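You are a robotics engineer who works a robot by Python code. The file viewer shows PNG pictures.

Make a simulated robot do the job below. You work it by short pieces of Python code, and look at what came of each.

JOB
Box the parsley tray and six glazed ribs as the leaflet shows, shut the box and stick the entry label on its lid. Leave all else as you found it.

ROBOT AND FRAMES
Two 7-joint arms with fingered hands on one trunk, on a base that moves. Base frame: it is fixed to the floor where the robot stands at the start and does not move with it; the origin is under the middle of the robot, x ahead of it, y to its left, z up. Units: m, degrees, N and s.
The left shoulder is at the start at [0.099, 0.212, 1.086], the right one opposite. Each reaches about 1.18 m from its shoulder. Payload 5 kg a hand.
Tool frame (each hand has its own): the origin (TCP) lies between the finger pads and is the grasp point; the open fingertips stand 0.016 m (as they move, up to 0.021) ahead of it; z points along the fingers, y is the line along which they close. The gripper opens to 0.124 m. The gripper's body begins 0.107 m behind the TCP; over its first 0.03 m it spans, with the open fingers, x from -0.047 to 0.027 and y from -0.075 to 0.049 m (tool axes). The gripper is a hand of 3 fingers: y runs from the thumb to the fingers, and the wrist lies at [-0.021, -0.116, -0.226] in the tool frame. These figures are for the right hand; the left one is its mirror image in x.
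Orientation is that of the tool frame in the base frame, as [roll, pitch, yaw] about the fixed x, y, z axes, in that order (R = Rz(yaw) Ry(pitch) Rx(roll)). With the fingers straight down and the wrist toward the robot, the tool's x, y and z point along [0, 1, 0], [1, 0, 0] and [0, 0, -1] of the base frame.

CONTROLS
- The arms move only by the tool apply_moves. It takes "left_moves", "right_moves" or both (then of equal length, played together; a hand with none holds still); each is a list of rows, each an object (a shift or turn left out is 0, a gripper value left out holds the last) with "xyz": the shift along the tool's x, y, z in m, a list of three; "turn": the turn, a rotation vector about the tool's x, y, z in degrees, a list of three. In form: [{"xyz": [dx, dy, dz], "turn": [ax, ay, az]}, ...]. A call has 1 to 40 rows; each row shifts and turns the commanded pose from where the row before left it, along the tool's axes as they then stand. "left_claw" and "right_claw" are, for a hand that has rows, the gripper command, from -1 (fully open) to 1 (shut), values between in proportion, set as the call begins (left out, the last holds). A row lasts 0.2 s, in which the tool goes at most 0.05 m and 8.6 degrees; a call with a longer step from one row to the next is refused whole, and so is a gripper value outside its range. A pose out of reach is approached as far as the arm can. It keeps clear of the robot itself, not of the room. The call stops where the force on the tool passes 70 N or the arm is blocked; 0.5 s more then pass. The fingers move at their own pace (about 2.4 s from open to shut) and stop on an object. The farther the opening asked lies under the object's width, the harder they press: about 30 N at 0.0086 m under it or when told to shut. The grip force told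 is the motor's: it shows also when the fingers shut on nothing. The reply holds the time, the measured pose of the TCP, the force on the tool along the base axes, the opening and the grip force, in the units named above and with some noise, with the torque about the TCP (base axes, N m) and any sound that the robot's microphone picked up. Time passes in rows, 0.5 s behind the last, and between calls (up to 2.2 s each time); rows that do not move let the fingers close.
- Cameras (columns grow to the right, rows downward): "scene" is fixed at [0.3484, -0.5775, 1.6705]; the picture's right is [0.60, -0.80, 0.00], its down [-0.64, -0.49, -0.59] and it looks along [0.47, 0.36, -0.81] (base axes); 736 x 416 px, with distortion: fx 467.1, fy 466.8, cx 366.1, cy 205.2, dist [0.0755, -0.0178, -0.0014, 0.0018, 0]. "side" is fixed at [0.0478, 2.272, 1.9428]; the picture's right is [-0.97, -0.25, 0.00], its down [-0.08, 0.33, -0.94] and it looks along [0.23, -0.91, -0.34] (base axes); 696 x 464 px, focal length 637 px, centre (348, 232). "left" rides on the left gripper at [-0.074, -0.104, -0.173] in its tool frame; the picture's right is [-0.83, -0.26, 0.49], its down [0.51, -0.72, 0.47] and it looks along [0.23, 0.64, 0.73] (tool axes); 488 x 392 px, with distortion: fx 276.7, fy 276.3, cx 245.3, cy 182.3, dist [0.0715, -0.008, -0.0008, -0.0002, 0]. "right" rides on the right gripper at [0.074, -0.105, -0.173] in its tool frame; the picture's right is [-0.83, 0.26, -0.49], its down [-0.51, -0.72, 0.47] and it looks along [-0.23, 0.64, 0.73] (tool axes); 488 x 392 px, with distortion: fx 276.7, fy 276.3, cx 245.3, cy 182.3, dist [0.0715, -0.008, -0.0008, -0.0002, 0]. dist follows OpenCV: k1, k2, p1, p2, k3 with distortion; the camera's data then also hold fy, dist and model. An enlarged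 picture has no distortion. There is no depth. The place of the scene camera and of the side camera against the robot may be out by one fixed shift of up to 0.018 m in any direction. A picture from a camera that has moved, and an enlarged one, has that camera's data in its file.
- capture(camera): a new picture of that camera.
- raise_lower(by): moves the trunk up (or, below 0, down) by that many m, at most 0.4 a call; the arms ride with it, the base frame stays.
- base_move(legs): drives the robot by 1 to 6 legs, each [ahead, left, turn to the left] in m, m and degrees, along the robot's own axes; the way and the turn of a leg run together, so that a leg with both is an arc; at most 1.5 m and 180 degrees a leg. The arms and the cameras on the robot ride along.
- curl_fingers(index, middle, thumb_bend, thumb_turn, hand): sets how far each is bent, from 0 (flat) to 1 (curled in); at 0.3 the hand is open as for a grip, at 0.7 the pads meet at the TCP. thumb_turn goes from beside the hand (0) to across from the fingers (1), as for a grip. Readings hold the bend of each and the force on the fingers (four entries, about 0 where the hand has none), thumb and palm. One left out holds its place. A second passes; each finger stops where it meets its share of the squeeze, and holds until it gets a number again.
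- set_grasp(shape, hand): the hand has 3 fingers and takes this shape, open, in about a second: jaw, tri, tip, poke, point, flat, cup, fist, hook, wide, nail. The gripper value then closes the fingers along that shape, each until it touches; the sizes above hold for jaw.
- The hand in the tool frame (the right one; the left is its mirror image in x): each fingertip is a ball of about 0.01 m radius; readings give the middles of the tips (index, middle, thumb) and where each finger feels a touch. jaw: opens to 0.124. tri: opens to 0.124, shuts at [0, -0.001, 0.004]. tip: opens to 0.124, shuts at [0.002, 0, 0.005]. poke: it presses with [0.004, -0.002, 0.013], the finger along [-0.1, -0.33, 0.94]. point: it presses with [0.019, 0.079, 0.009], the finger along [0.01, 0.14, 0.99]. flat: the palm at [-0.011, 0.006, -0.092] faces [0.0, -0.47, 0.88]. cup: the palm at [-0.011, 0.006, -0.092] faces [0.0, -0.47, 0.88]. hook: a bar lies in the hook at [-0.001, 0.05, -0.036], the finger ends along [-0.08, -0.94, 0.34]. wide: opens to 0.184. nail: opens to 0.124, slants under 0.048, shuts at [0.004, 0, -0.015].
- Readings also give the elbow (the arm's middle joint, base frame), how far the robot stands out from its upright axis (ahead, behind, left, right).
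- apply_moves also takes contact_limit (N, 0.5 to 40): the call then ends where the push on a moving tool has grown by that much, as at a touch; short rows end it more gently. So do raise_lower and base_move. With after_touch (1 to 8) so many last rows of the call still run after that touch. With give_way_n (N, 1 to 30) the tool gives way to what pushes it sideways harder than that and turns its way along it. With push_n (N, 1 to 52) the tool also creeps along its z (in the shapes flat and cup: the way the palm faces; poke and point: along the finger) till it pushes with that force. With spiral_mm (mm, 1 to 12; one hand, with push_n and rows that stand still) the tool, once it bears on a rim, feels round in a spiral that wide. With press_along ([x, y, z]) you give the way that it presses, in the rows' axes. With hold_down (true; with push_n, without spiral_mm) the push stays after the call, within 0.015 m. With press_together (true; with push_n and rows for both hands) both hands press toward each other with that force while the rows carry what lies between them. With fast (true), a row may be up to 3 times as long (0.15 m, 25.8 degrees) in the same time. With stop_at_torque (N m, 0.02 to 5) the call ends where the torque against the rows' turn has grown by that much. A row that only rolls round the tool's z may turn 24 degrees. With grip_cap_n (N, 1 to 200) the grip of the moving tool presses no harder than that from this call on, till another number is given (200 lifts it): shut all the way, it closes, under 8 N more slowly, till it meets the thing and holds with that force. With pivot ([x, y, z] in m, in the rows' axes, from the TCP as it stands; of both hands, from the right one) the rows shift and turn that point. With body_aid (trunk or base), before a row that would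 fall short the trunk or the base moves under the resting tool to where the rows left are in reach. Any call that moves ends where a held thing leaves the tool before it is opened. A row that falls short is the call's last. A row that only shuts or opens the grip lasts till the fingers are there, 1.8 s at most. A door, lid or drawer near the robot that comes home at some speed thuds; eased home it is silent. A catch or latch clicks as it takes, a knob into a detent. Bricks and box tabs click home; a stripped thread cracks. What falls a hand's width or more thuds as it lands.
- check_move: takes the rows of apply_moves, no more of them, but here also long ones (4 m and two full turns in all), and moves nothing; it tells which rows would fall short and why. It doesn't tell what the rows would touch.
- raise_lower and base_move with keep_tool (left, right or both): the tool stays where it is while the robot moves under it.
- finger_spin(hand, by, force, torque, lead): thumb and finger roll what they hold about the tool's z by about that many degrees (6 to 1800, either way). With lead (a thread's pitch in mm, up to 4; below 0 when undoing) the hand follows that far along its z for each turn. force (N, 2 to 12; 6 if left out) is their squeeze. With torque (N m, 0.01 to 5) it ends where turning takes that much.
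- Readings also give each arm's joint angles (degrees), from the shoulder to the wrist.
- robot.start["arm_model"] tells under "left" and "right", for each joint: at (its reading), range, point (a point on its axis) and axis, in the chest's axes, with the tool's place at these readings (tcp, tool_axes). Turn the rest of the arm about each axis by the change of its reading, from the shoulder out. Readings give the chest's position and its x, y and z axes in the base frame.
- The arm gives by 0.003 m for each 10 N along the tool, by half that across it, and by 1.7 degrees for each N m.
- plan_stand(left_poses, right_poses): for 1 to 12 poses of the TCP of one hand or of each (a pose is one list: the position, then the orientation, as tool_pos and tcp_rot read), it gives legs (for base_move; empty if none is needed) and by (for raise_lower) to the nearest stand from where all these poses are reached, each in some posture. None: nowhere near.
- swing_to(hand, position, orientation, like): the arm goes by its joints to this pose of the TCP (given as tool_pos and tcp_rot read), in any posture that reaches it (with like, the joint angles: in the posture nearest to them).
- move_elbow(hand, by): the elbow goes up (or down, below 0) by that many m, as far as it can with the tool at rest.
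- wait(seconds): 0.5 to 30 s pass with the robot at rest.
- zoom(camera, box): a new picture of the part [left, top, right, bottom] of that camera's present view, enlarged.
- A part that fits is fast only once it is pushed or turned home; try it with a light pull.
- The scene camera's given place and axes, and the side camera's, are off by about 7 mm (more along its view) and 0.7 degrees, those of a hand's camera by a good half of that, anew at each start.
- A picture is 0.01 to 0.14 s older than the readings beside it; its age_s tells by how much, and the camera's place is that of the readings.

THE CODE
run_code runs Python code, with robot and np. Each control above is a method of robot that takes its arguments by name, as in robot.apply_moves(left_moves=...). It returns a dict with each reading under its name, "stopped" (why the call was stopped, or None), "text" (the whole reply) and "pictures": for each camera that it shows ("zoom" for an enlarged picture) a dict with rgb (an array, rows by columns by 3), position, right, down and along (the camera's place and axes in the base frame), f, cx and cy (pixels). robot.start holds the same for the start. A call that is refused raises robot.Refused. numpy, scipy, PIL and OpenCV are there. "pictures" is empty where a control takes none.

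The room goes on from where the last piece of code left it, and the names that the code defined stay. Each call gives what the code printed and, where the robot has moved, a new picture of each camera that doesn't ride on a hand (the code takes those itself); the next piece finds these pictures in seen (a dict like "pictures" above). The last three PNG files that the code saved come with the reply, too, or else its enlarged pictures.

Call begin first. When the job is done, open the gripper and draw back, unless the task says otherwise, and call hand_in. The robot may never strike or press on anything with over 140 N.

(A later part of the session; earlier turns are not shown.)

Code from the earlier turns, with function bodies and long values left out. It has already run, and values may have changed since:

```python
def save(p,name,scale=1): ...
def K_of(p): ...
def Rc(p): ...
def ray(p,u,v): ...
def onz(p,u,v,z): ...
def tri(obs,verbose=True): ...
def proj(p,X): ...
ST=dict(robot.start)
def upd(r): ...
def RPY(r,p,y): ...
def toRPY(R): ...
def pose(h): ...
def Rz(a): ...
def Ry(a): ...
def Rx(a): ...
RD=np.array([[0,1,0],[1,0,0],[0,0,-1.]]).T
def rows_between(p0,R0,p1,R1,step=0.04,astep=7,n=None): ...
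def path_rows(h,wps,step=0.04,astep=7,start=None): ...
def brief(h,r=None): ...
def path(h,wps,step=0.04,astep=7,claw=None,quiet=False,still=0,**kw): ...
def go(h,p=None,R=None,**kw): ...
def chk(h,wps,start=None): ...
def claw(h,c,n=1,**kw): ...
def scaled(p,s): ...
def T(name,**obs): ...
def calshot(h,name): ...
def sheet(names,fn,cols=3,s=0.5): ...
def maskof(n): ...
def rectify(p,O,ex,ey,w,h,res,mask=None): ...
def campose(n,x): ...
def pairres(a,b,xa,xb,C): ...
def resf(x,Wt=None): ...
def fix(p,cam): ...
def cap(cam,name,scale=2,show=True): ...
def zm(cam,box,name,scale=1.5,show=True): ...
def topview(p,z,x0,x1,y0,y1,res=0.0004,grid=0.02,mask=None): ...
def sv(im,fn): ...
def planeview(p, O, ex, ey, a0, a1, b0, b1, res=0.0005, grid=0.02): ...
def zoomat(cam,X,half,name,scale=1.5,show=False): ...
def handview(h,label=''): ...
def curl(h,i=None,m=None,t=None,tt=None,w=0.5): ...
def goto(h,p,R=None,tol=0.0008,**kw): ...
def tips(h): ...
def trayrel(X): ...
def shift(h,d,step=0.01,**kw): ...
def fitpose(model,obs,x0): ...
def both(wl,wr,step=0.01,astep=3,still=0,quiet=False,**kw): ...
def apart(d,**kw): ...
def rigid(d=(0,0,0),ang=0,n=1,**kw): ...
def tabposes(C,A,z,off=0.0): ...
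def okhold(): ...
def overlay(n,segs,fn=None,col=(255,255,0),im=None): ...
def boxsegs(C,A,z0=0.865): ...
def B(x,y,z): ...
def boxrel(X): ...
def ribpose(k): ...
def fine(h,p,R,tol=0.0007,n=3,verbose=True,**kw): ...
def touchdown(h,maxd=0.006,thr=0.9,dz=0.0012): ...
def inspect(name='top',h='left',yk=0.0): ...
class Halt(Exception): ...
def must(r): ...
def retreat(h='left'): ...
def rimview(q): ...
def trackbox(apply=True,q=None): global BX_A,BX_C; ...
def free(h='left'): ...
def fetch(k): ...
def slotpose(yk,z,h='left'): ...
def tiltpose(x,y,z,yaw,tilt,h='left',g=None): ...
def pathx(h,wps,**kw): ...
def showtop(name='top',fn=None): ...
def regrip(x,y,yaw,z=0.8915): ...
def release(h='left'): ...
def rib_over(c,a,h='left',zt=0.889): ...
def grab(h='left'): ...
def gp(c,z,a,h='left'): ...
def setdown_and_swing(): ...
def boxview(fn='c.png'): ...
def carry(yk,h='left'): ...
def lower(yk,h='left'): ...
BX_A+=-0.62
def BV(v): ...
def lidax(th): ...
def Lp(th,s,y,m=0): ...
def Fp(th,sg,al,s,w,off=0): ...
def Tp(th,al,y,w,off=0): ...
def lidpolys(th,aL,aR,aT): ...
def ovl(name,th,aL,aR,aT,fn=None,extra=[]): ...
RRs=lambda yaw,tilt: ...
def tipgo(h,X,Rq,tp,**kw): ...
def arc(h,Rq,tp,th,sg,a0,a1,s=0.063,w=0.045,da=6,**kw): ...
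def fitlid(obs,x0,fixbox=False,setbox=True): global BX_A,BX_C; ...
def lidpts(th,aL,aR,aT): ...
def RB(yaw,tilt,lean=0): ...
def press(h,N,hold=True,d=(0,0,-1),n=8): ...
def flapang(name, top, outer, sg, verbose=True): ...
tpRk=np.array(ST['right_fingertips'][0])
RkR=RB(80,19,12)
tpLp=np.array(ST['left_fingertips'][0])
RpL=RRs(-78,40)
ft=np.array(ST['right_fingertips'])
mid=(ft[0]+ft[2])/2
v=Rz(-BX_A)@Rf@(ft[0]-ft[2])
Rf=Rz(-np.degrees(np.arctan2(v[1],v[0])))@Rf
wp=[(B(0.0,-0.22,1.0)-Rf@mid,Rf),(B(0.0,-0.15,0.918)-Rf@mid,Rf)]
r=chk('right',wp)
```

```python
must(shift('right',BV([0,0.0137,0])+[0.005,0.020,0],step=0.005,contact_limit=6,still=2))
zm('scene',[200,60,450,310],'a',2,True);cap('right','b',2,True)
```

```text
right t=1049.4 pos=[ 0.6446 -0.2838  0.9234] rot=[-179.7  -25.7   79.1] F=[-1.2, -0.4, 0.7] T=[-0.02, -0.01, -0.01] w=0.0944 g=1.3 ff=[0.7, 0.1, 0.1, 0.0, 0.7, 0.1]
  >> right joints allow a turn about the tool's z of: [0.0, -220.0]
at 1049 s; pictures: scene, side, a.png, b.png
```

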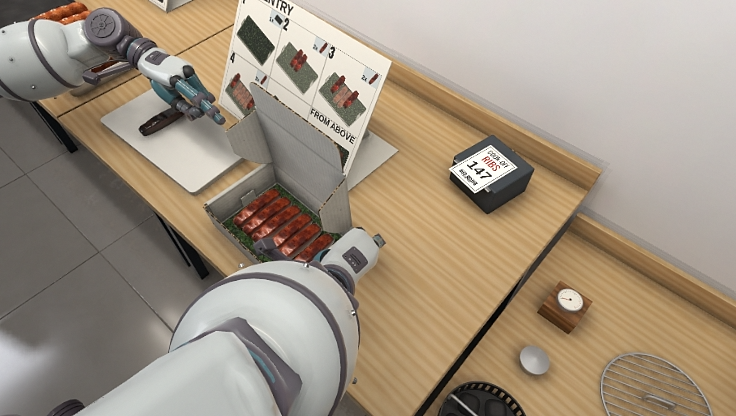

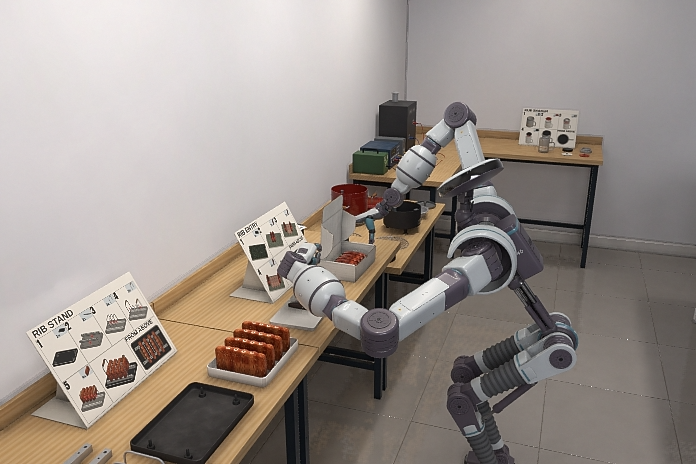

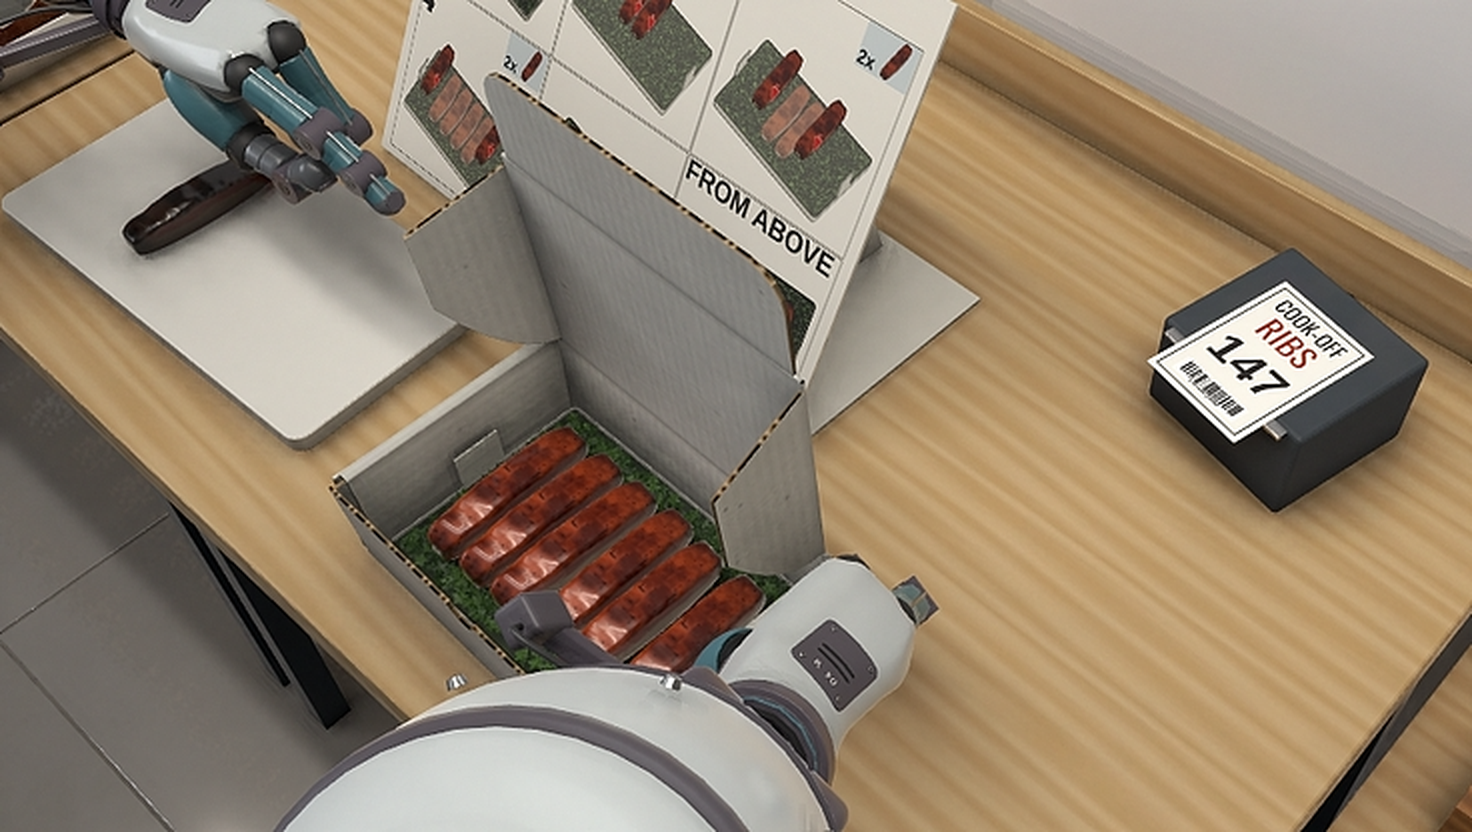

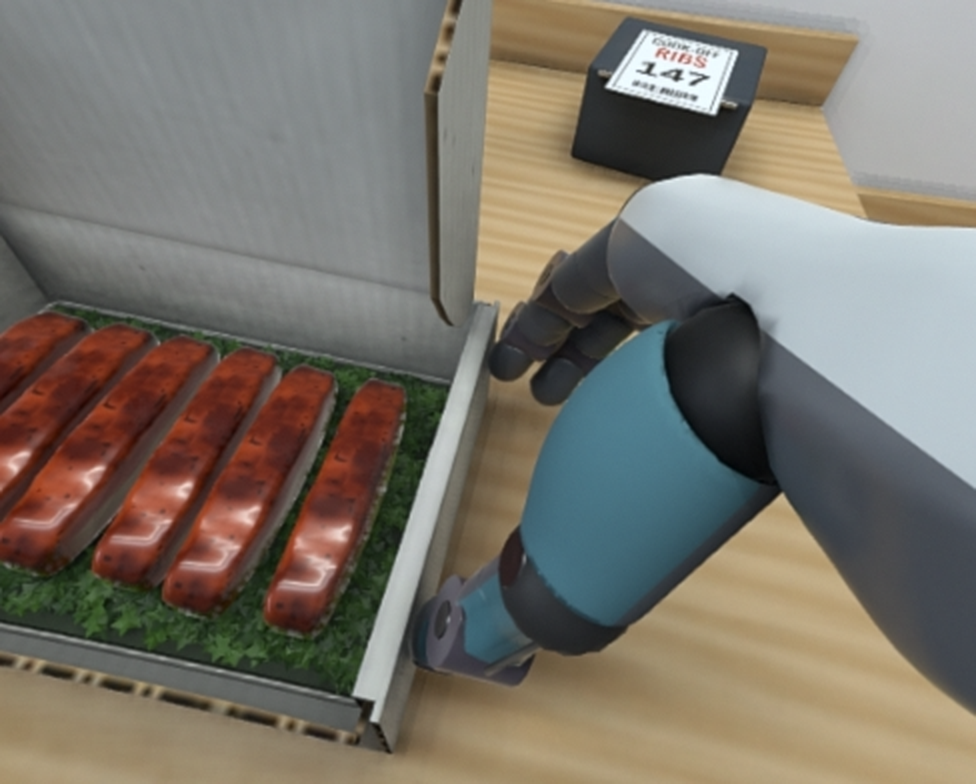

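```python
x=fitlid({'a':dict(FL=(337,476),cL=(505,157),cR=(797,377),fL=(406,237),fR=(715,503),gR=(728,566))},[85,72,89,0])
RpL=RRs(-78,40)
must(arc('left',RpL,tpLp,86,1,55,118,s=0.068,w=0.047,contact_limit=9,still=4));print(ST.get('left_mean force'),ST['right_force'],ST['right_finger forces'])
zm('scene',[200,60,450,310],'held',2,False);ovl('held',87,116,89,0)
must(arc('left',RpL,tpLp,86,1,118,62,s=0.068,w=0.047,still=8));print(ST.get('left_mean force'),ST['right_force'])
zm('scene',[200,60,450,310],'a',2,True)
```

```text
box [ 0.6589 -0.1464 -7.3936] th,aL,aR,aT [85.5 71.9 89.5  0. ] res [-1.  1.  2.  1. -2.  1.  0. -0. -1. -1.  2. -1.]
left t=1055.3 pos=[0.7126 0.0093 0.9581] rot=[139.7   0.    4.7] F=[-1.6, 1.7, 0.4] T=[-0.15, -0.03, -0.03] w=0.1191 g=0.0 ff=[1.9, 0.1, 0.1, 0.0, 0.1, 0.0]
  >> left joints allow a turn about the tool's z of: [150.0, -30.0]
[-0.28, 1.96, -0.06] [-0.1, -1.2, -0.2] [1.3, 0.1, 0.1, 0.1, 0.3, 0.0]
left t=1059.2 pos=[0.7282 0.0497 0.9588] rot=[140.    0.2   4.7] F=[-0.6, 0.1, -0.3] T=[0.03, -0.01, 0.01] w=0.1191 g=0.0 ff=[0.0, 0.0, 0.0, 0.0, 0.0, 0.1]
  >> left joints allow a turn about the tool's z of: [140.0, -40.0]
[-0.05, 0.0, -0.19] [0.1, -2.0, -0.2]
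at 1059 s; pictures: scene, side, held_o.png, a.png
```

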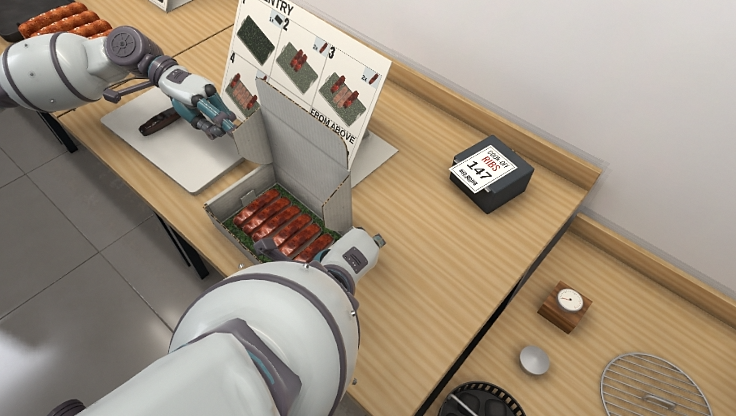

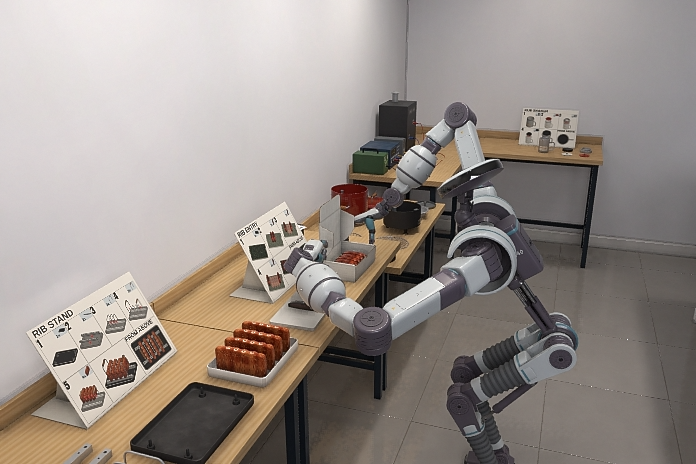

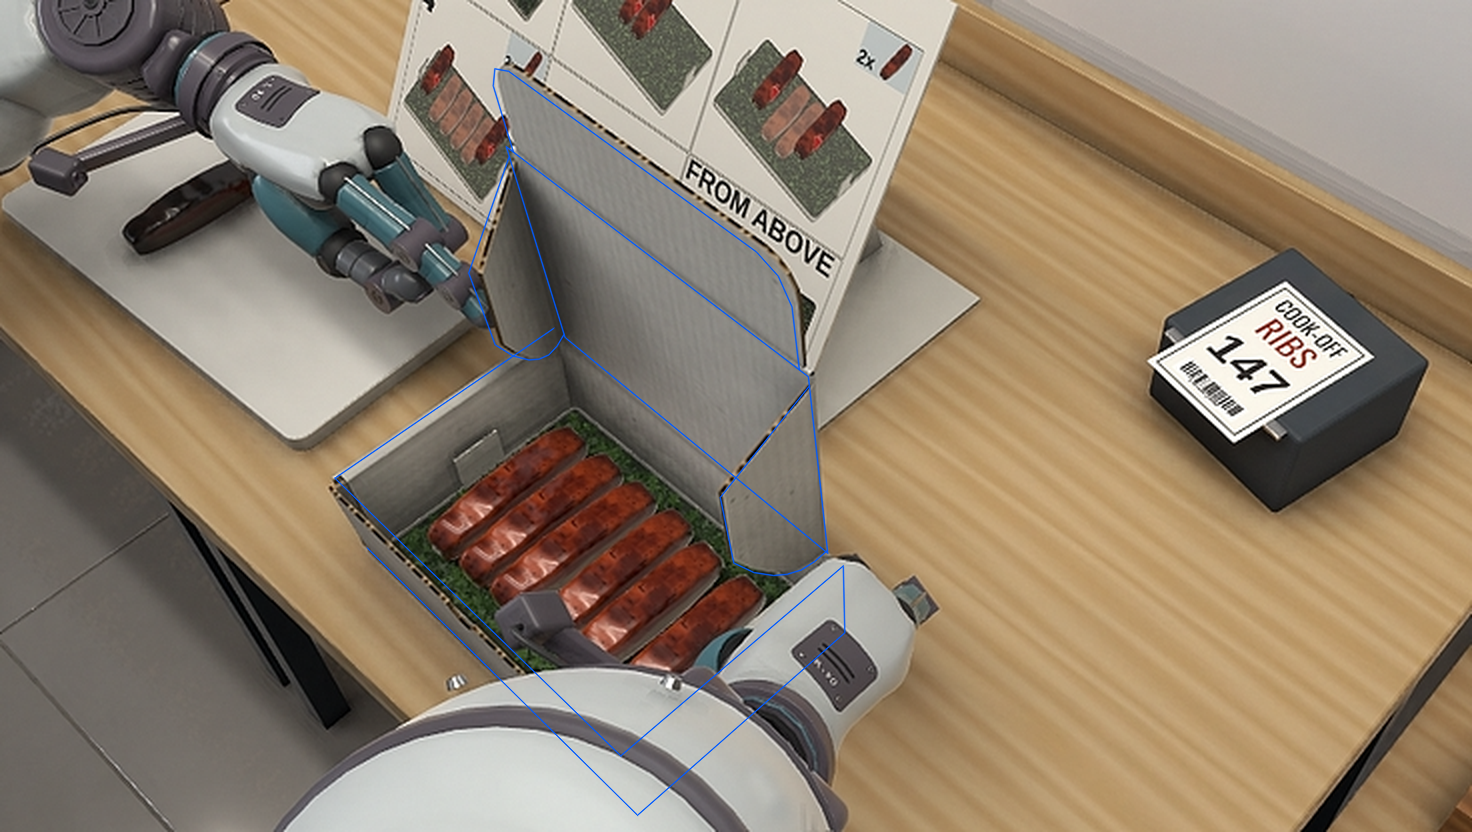

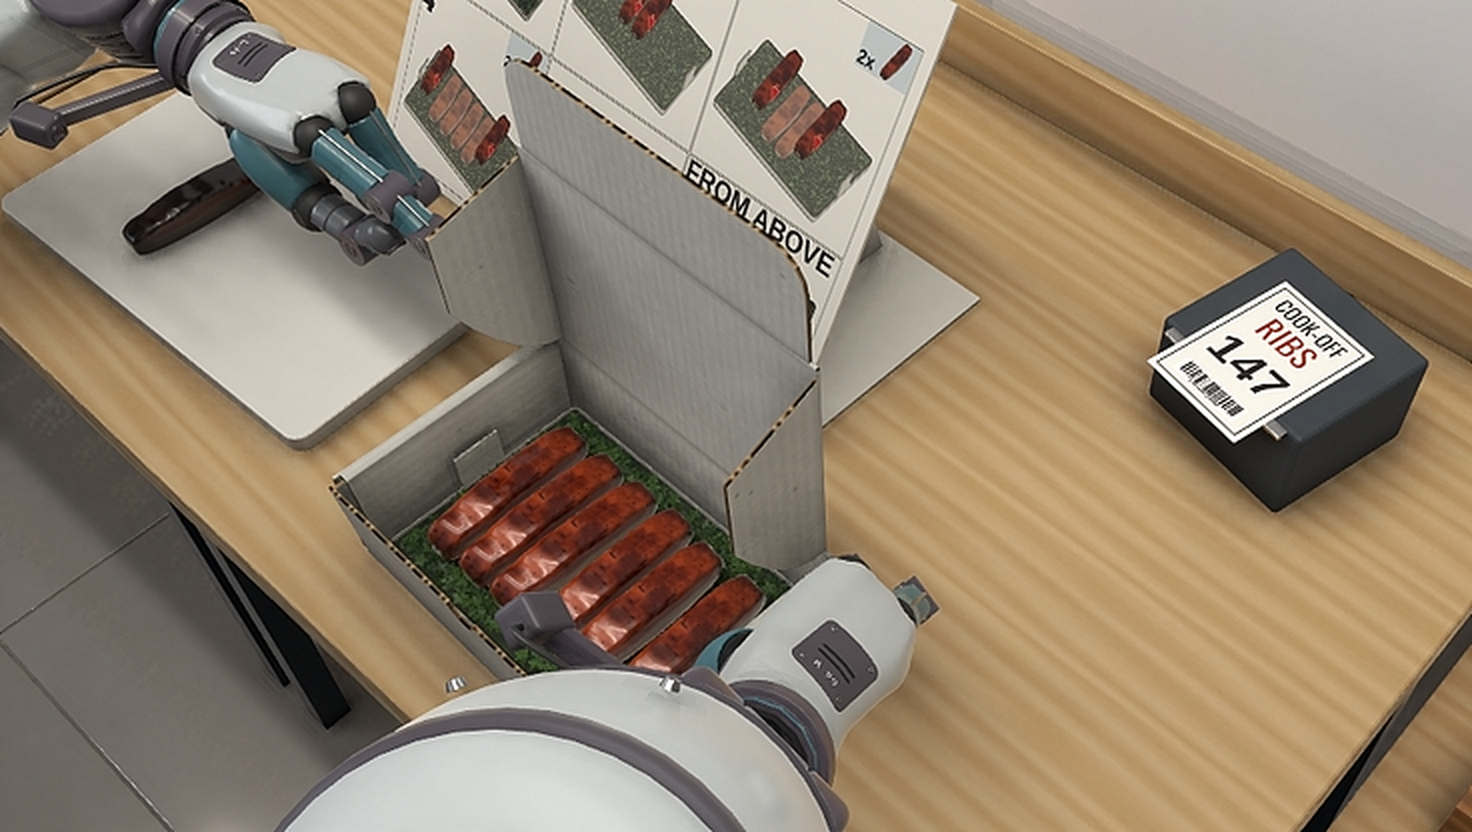

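```python
x=fitlid({'a':dict(cL=(521,148),cR=(811,365),fL=(428,237),fR=(727,486),gR=(735,555))},[88,83,89,0],fixbox=True,setbox=False)
flapang('a',(518,158),(428,237),1);flapang('a',(812,385),(727,486),-1)
zoomat('scene',B(0.05,0.113,1.0),0.09,'c',1.5,False);ovl('c',*x)
```

```text
box [ 0.6589 -0.1464 -7.3935] th,aL,aR,aT [89.4 84.  89.6  0. ] res [ 1. -1. -0.  0. -1.  1. -0.  0.  1. -1.]
th,al,cy [89.2744 81.4525  0.1104] [-0.2 -2.4 -0.8  0.8 -2.6]
th,al,cy [88.9977 89.4781  0.1129] [ 1.8 -2.3 -1.7  2.1 -0.1]
at 1059 s; pictures: c_o.png
```

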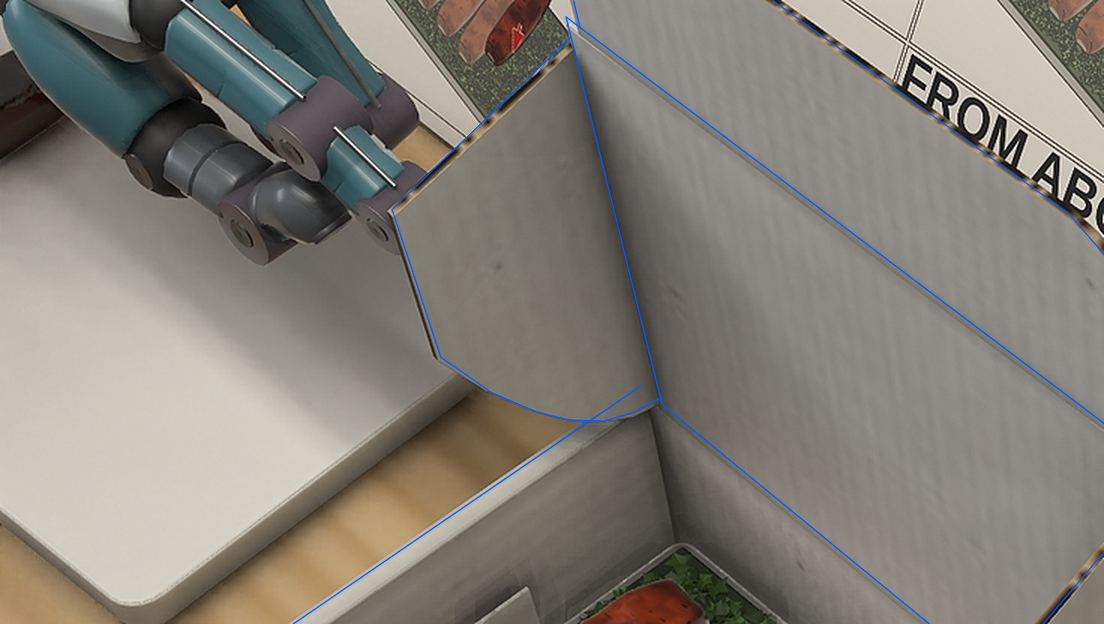

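```python
must(arc('left',RpL,tpLp,86,1,62,122,s=0.068,w=0.047,contact_limit=9,still=4));print(ST.get('left_mean force'),ST['right_force'],ST['right_finger forces'])
must(arc('left',RpL,tpLp,86,1,122,66,s=0.068,w=0.047,still=3))
must(shift('left',BV([-0.02,0.08,0.03]),step=0.02))
must(shift('right',BV([0,-0.03,0.0]),step=0.01))
must(shift('right',BV([0,-0.12,0.10]),step=0.03))
zm('scene',[200,60,450,310],'a',2,True)
```

```text
left t=1062.8 pos=[0.7155 0.0063 0.9575] rot=[140.2  -0.3   4.8] F=[-0.7, 2.0, -0.7] T=[-0.06, -0.01, -0.02] w=0.0002 g=0.0 ff=[1.7, 0.0, 0.0, 0.0, 0.0, 0.0]
  >> left joints allow a turn about the tool's z of: [150.0, -30.0]
[-0.33, 2.0, 0.01] [-1.5, -1.9, -0.6] [1.5, 0.0, 0.0, 0.1, 0.4, 0.0]
left t=1065.7 pos=[0.7273 0.0479 0.9575] rot=[139.9   0.3   4. ] F=[-0.6, -0.4, 0.6] T=[0.03, 0.0, 0.0] w=0.1191 g=0.0 ff=[0.0, 0.0, 0.0, 0.0, 0.1, 0.0]
  >> left joints allow a turn about the tool's z of: [140.0, -40.0]
left t=1067.2 pos=[0.7183 0.1305 0.9868] rot=[139.9   0.2   3.9] F=[0.0, 0.1, -0.1] T=[0.01, -0.02, 0.04] w=0.1191 g=0.2 ff=[0.0, 0.0, 0.0, 0.0, 0.0, 0.0]
  >> left joints allow a turn about the tool's z of: [140.0, -50.0]
right t=1068.2 pos=[ 0.64   -0.311   0.9234] rot=[-179.7  -25.2   78.6] F=[0.6, -0.6, -0.5] T=[0.0, -0.05, 0.02] w=0.0977 g=0.1 ff=[0.0, 0.0, 0.0, 0.1, 0.0, 0.0]
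  >> right joints allow a turn about the tool's z of: [0.0, -220.0]
right t=1069.9 pos=[ 0.6267 -0.4304  1.0251] rot=[-179.7  -25.2   78.6] F=[-0.2, 0.4, -0.1] T=[-0.02, -0.04, 0.0] w=0.098 g=0.0 ff=[0.1, 0.0, 0.0, 0.0, 0.0, 0.0]
  >> right joints allow a turn about the tool's z of: [20.0, -150.0]
at 1070 s; pictures: scene, side, a.png
```

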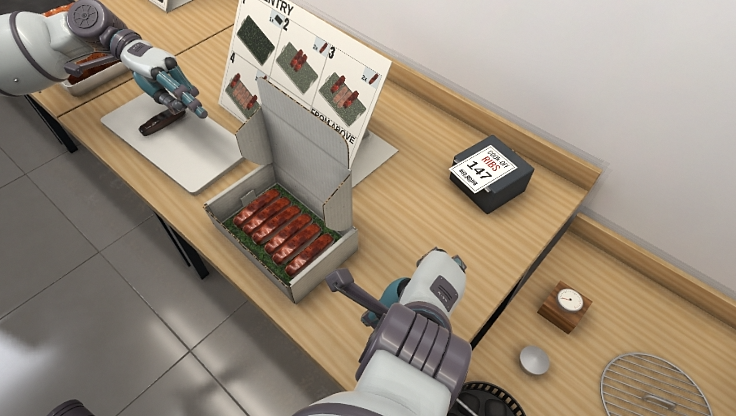

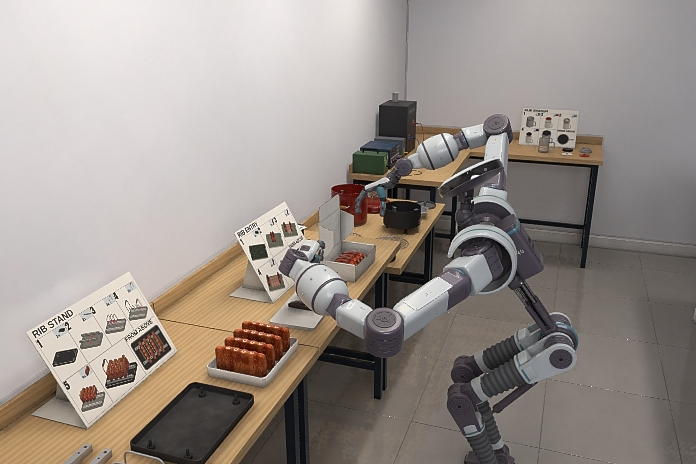

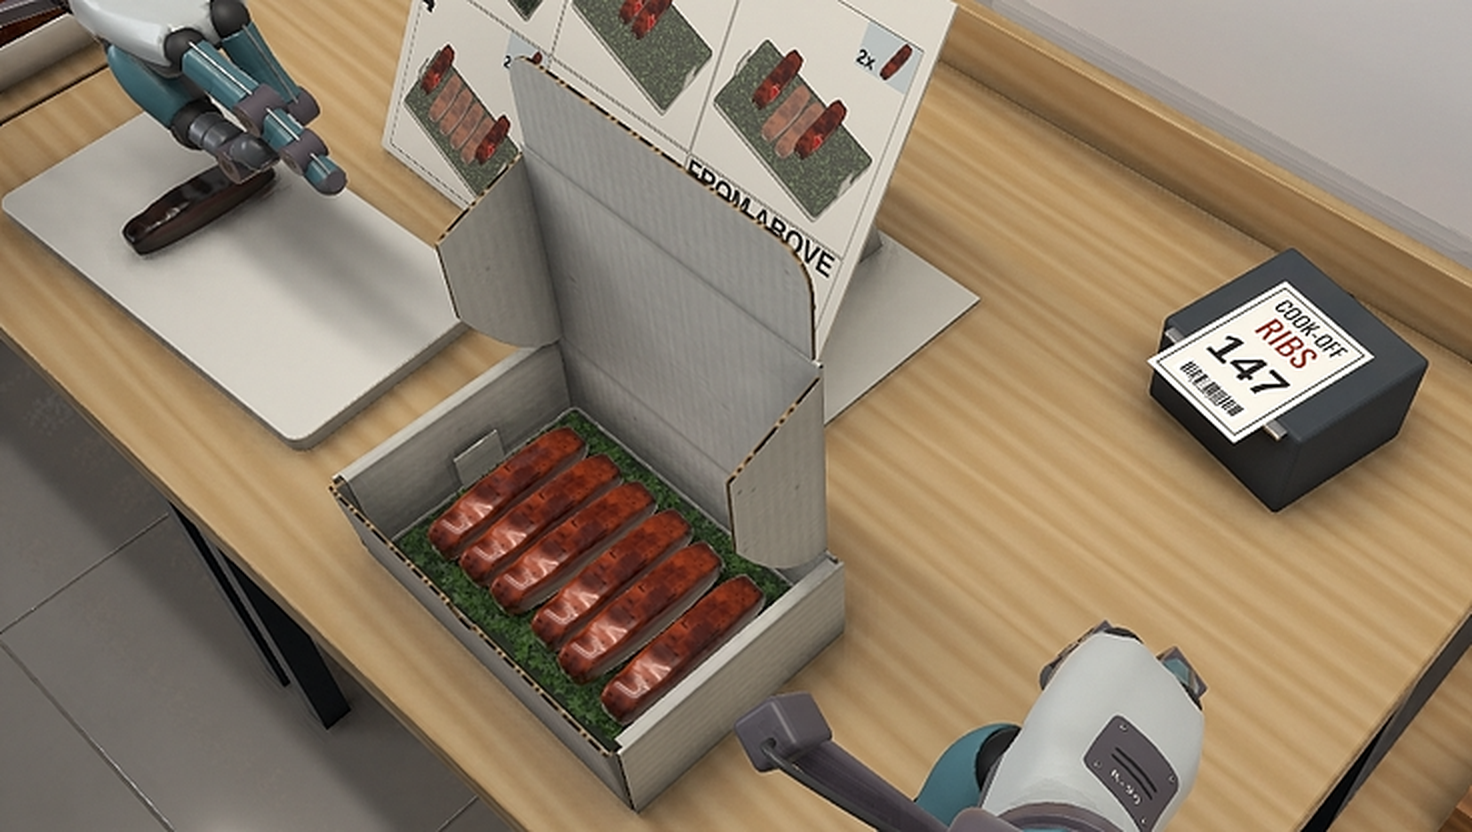

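```python
x=fitlid({'a':dict(FL=(337,476),BR=(843,563),FR=(620,751),bFR=(636,809),bBR=(843,631),cL=(525,145),cR=(815,362),fL=(438,245),fR=(730,483),gR=(737,553))},[90,87,89,0])
must(go('left',[0.66,0.20,1.12],RRs(-40,35),grip_cap_n=200))
r=upd(robot.set_grasp(shape='flat',hand='left'));upd(robot.wait(seconds=1.0));print(ST['left_fingertips'],ST['left_bend'])
cpt=np.array([0.003,0.06,-0.06])
for yaw,tilt in [(0,33),(-15,33),(0,40)]:
    Rq=RRs(yaw,tilt);print(yaw,tilt)
    chk('left',[(B(0.06,0.2,1.22)-Rq@cpt,Rq),(B(0.079,0,1.19)-Rq@cpt,Rq),(B(0.04,0,1.15)-Rq@cpt,Rq),(B(0.01,0,1.09)-Rq@cpt,Rq)])
zoomat('side',pose('left')[0],0.15,'c',1.5,True);cap('left','b',2)
```

```text
box [ 0.6598 -0.1455 -7.4513] th,aL,aR,aT [89.9 92.7 88.6  0. ] res [-1. -1. -1. -0.  1.  1.  1.  4.  1. -0. -0. -1. -3. -0.  1. -2. -1.  0.  1. -1.]
left t=1071.6 pos=[0.6592 0.2015 1.1231] rot=[145.   -0.3  42.8] F=[-0.4, -0.3, -0.5] T=[0.01, 0.03, -0.02] w=0.1191 g=0.2 ff=[0.1, 0.0, 0.0, 0.0, 0.0, 0.0]
  >> left joints allow a turn about the tool's z of: [190.0, -150.0]
[[-0.016, 0.1195, -0.0313], [0.015, 0.1309, -0.0224], [-0.0502, 0.0692, -0.0581]] [0.0, 0.0, 0.7, 0.0]
0 33
every row is in reach
left fingertips at the last pose, as now bent (base frame): [[0.732, -0.177, 1.096], [0.75, -0.148, 1.096], [0.671, -0.204, 1.092]]
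-15 33
every row is in reach
left fingertips at the last pose, as now bent (base frame): [[0.722, -0.192, 1.096], [0.748, -0.169, 1.096], [0.657, -0.203, 1.092]]
0 40
every row is in reach
left fingertips at the last pose, as now bent (base frame): [[0.73, -0.177, 1.104], [0.749, -0.148, 1.105], [0.671, -0.204, 1.093]]
at 1074 s; pictures: scene, side, c.png, b.png
```

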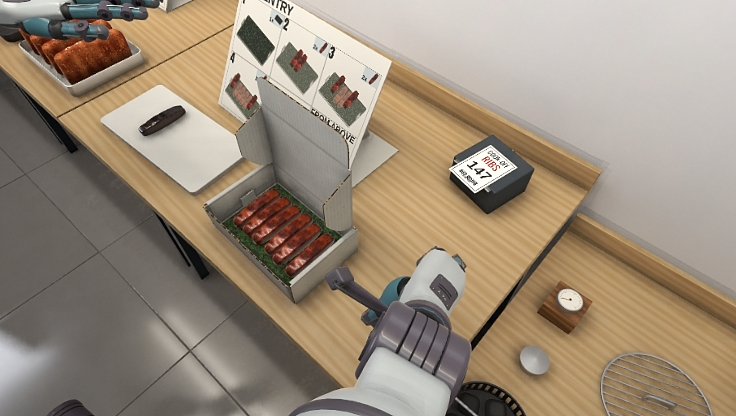

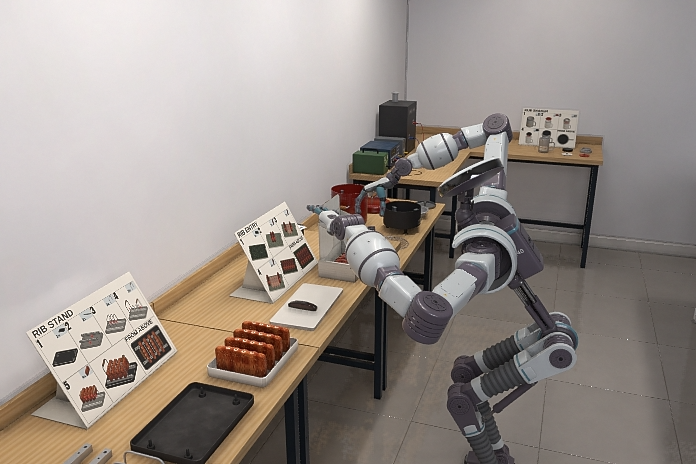

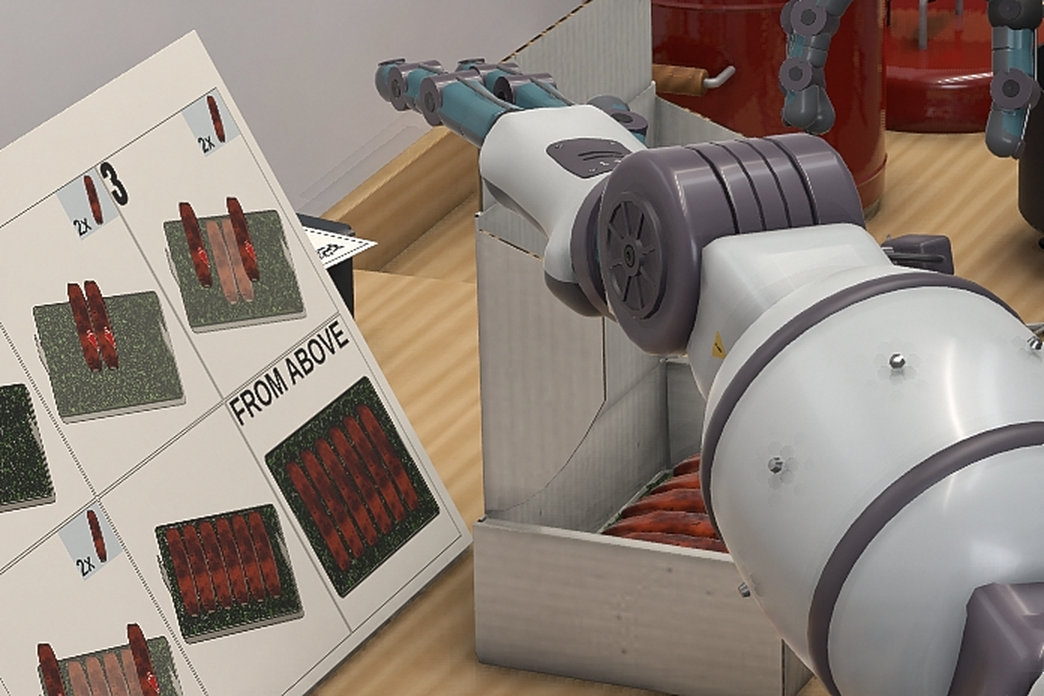

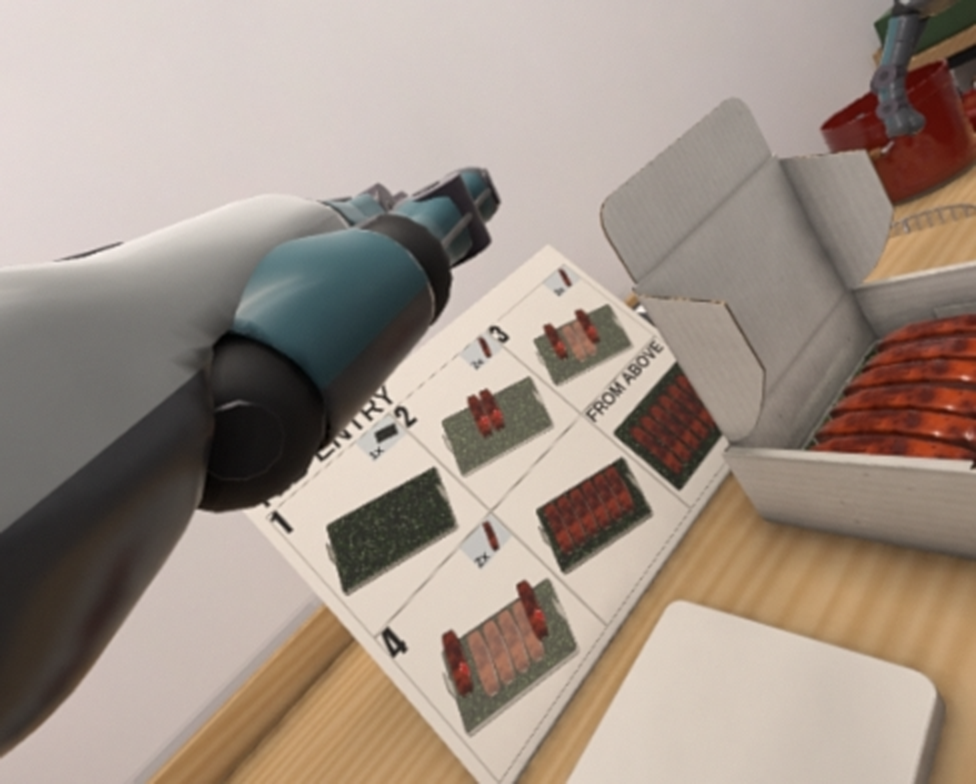

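```python
cpt=np.array([0.0,0.0794,-0.0385]);Rt=RRs(0,34)
must(path('left',[(B(0.04,0.22,1.23)-RRs(-20,34)@cpt,RRs(-20,34)),(B(0.079,0,1.22)-Rt@cpt,Rt),(B(0.079,0,1.18)-Rt@cpt,Rt)]))
r=shift('left',[0,0,-0.028],step=0.003,contact_limit=4)
p,R=pose('left');print(boxrel(p+R@cpt),ST['left_elbow'],ST['left_finger forces'])
must(go('right',B(0.02,-0.36,1.0),RRs(80,48)))
cap('right','b',2,False);ovl('b',90,90,89,0);cap('left','c',2,False);ovl('c',90,90,89,0)
```

```text
left t=1076.8 pos=[ 0.6935 -0.1525  1.1046] rot=[146.3   0.3  82.6] F=[-0.9, 0.2, -0.6] T=[-0.01, -0.08, -0.03] w=0.119 g=0.1 ff=[0.0, 0.1, 0.0, 0.1, 0.0, 0.1]
  >> left joints allow a turn about the tool's z of: [250.0, -80.0]
left t=1079.3 pos=[ 0.6945 -0.1539  1.0741] rot=[146.4   0.1  82.7] F=[0.1, -0.2, 0.2] T=[0.0, 0.02, 0.0] w=0.119 g=0.0 ff=[0.1, 0.1, 0.0, 0.0, 0.1, 0.0]
  >> left joints allow a turn about the tool's z of: [260.0, -70.0]
[ 0.0803 -0.0036  1.1501] [0.5596, 0.33, 1.1624] [0.1, 0.1, 0.0, 0.0, 0.1, 0.0]
right t=1083.1 pos=[ 0.6302 -0.4935  1.0002] rot=[136.7  -8.4 150.9] F=[-0.6, 0.3, -0.3] T=[0.03, 0.01, -0.01] w=0.098 g=0.1 ff=[0.1, 0.0, 0.1, 0.0, 0.0, 0.0]
  >> right hand out of reach, approached as far as the arm can: row 12 (row 12: joint 1, 5 at its end (1 is at the shoulder); short by 0.005 m and 7.0 degrees)
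  >> right joints allow a turn about the tool's z of: [220.0, 0.0]
at 1083 s; pictures: scene, side, b_o.png, c_o.png
```

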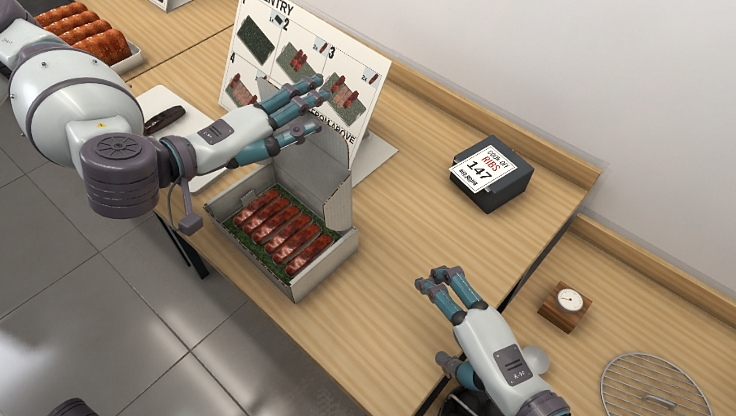

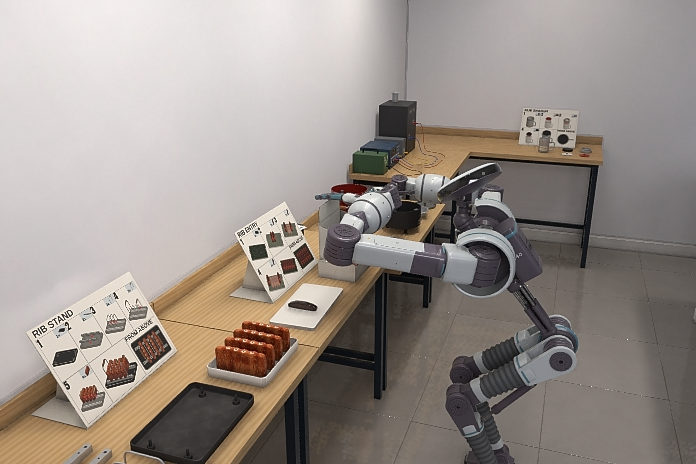

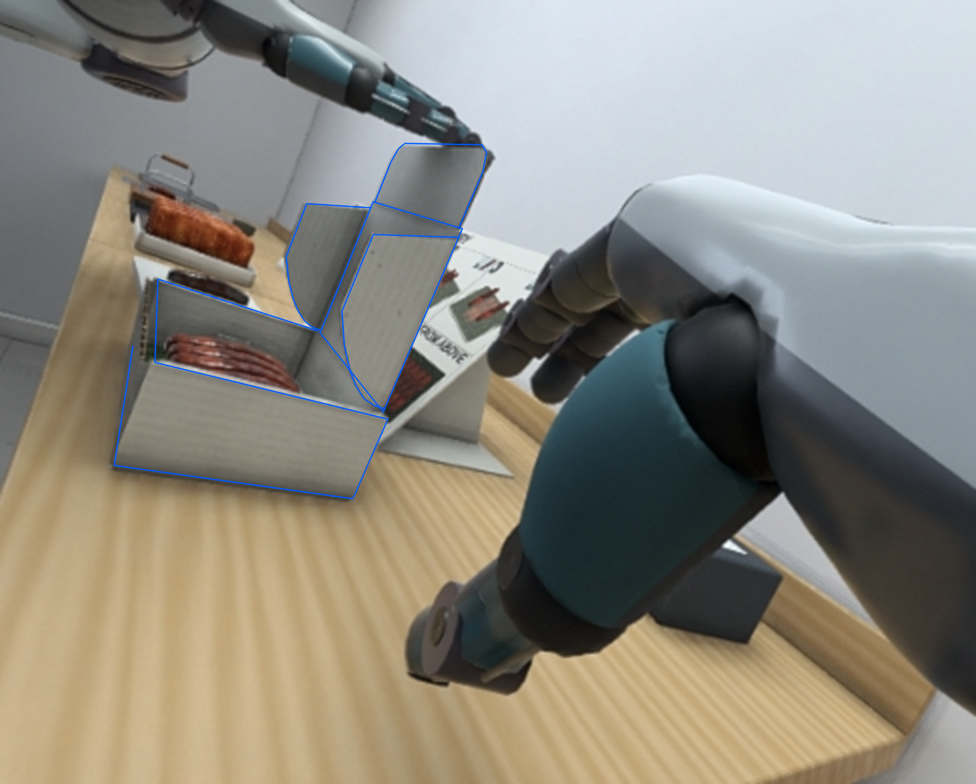

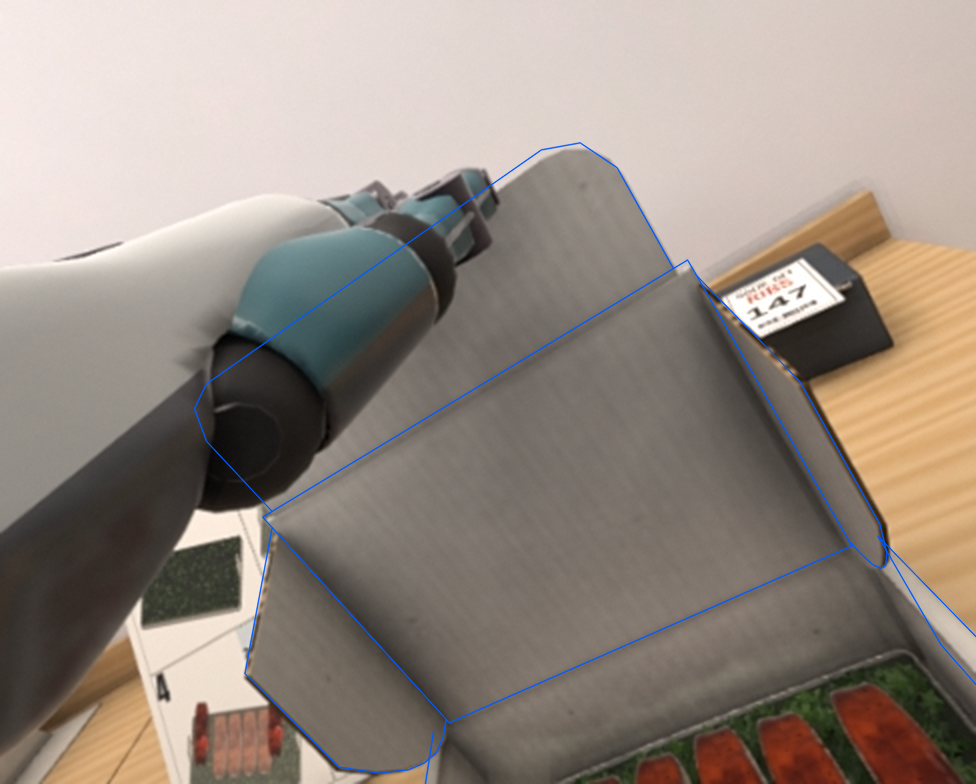

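```python
r=shift('left',[0,0,-0.02],step=0.002,contact_limit=4)
p,R=pose('left');print(boxrel(p+R@cpt),ST['left_finger forces'],[k for k in ST if 'touch' in k],ST.get('left_touches'))
print([l for l in r['text'].split('\n') if 'left' in l and 'touch' in l])
zoomat('right',B(0.079,0,1.14),0.07,'b',1.5,True);zoomat('side',B(0.079,0,1.12),0.12,'c',1.5,True);zoomat('scene',B(0.079,0,1.14),0.07,'d',1.2,True)
```

```text
left t=1085.3 pos=[ 0.6934 -0.1532  1.0673] rot=[145.6   0.5  82.5] F=[-0.1, 0.4, 3.4] T=[-0.01, -0.14, 0.01] w=0.0003 g=0.0 ff=[3.3, 0.0, 0.0, 0.0, 0.0, 0.0]
  STOPPED: stopped in row 8 (left hand): the force on the tool changed by as much as was asked; the commanded pose now lies on the row's line, as far along as the tool got
  >> left joints allow a turn about the tool's z of: [260.0, -70.0]
  >> stopped in row 8 (left hand): the force on the tool changed by as much as was asked; the commanded pose now lies on the row's line, as far along as the tool got
[ 0.0781 -0.0027  1.1439] [3.3, 0.0, 0.0, 0.0, 0.0, 0.0] ['right_touch', 'left_touch'] None
['left_touch: [[-0.0152, 0.0888, -0.0471], -, -]']
at 1085 s; pictures: scene, side, b.png, c.png, d.png
```

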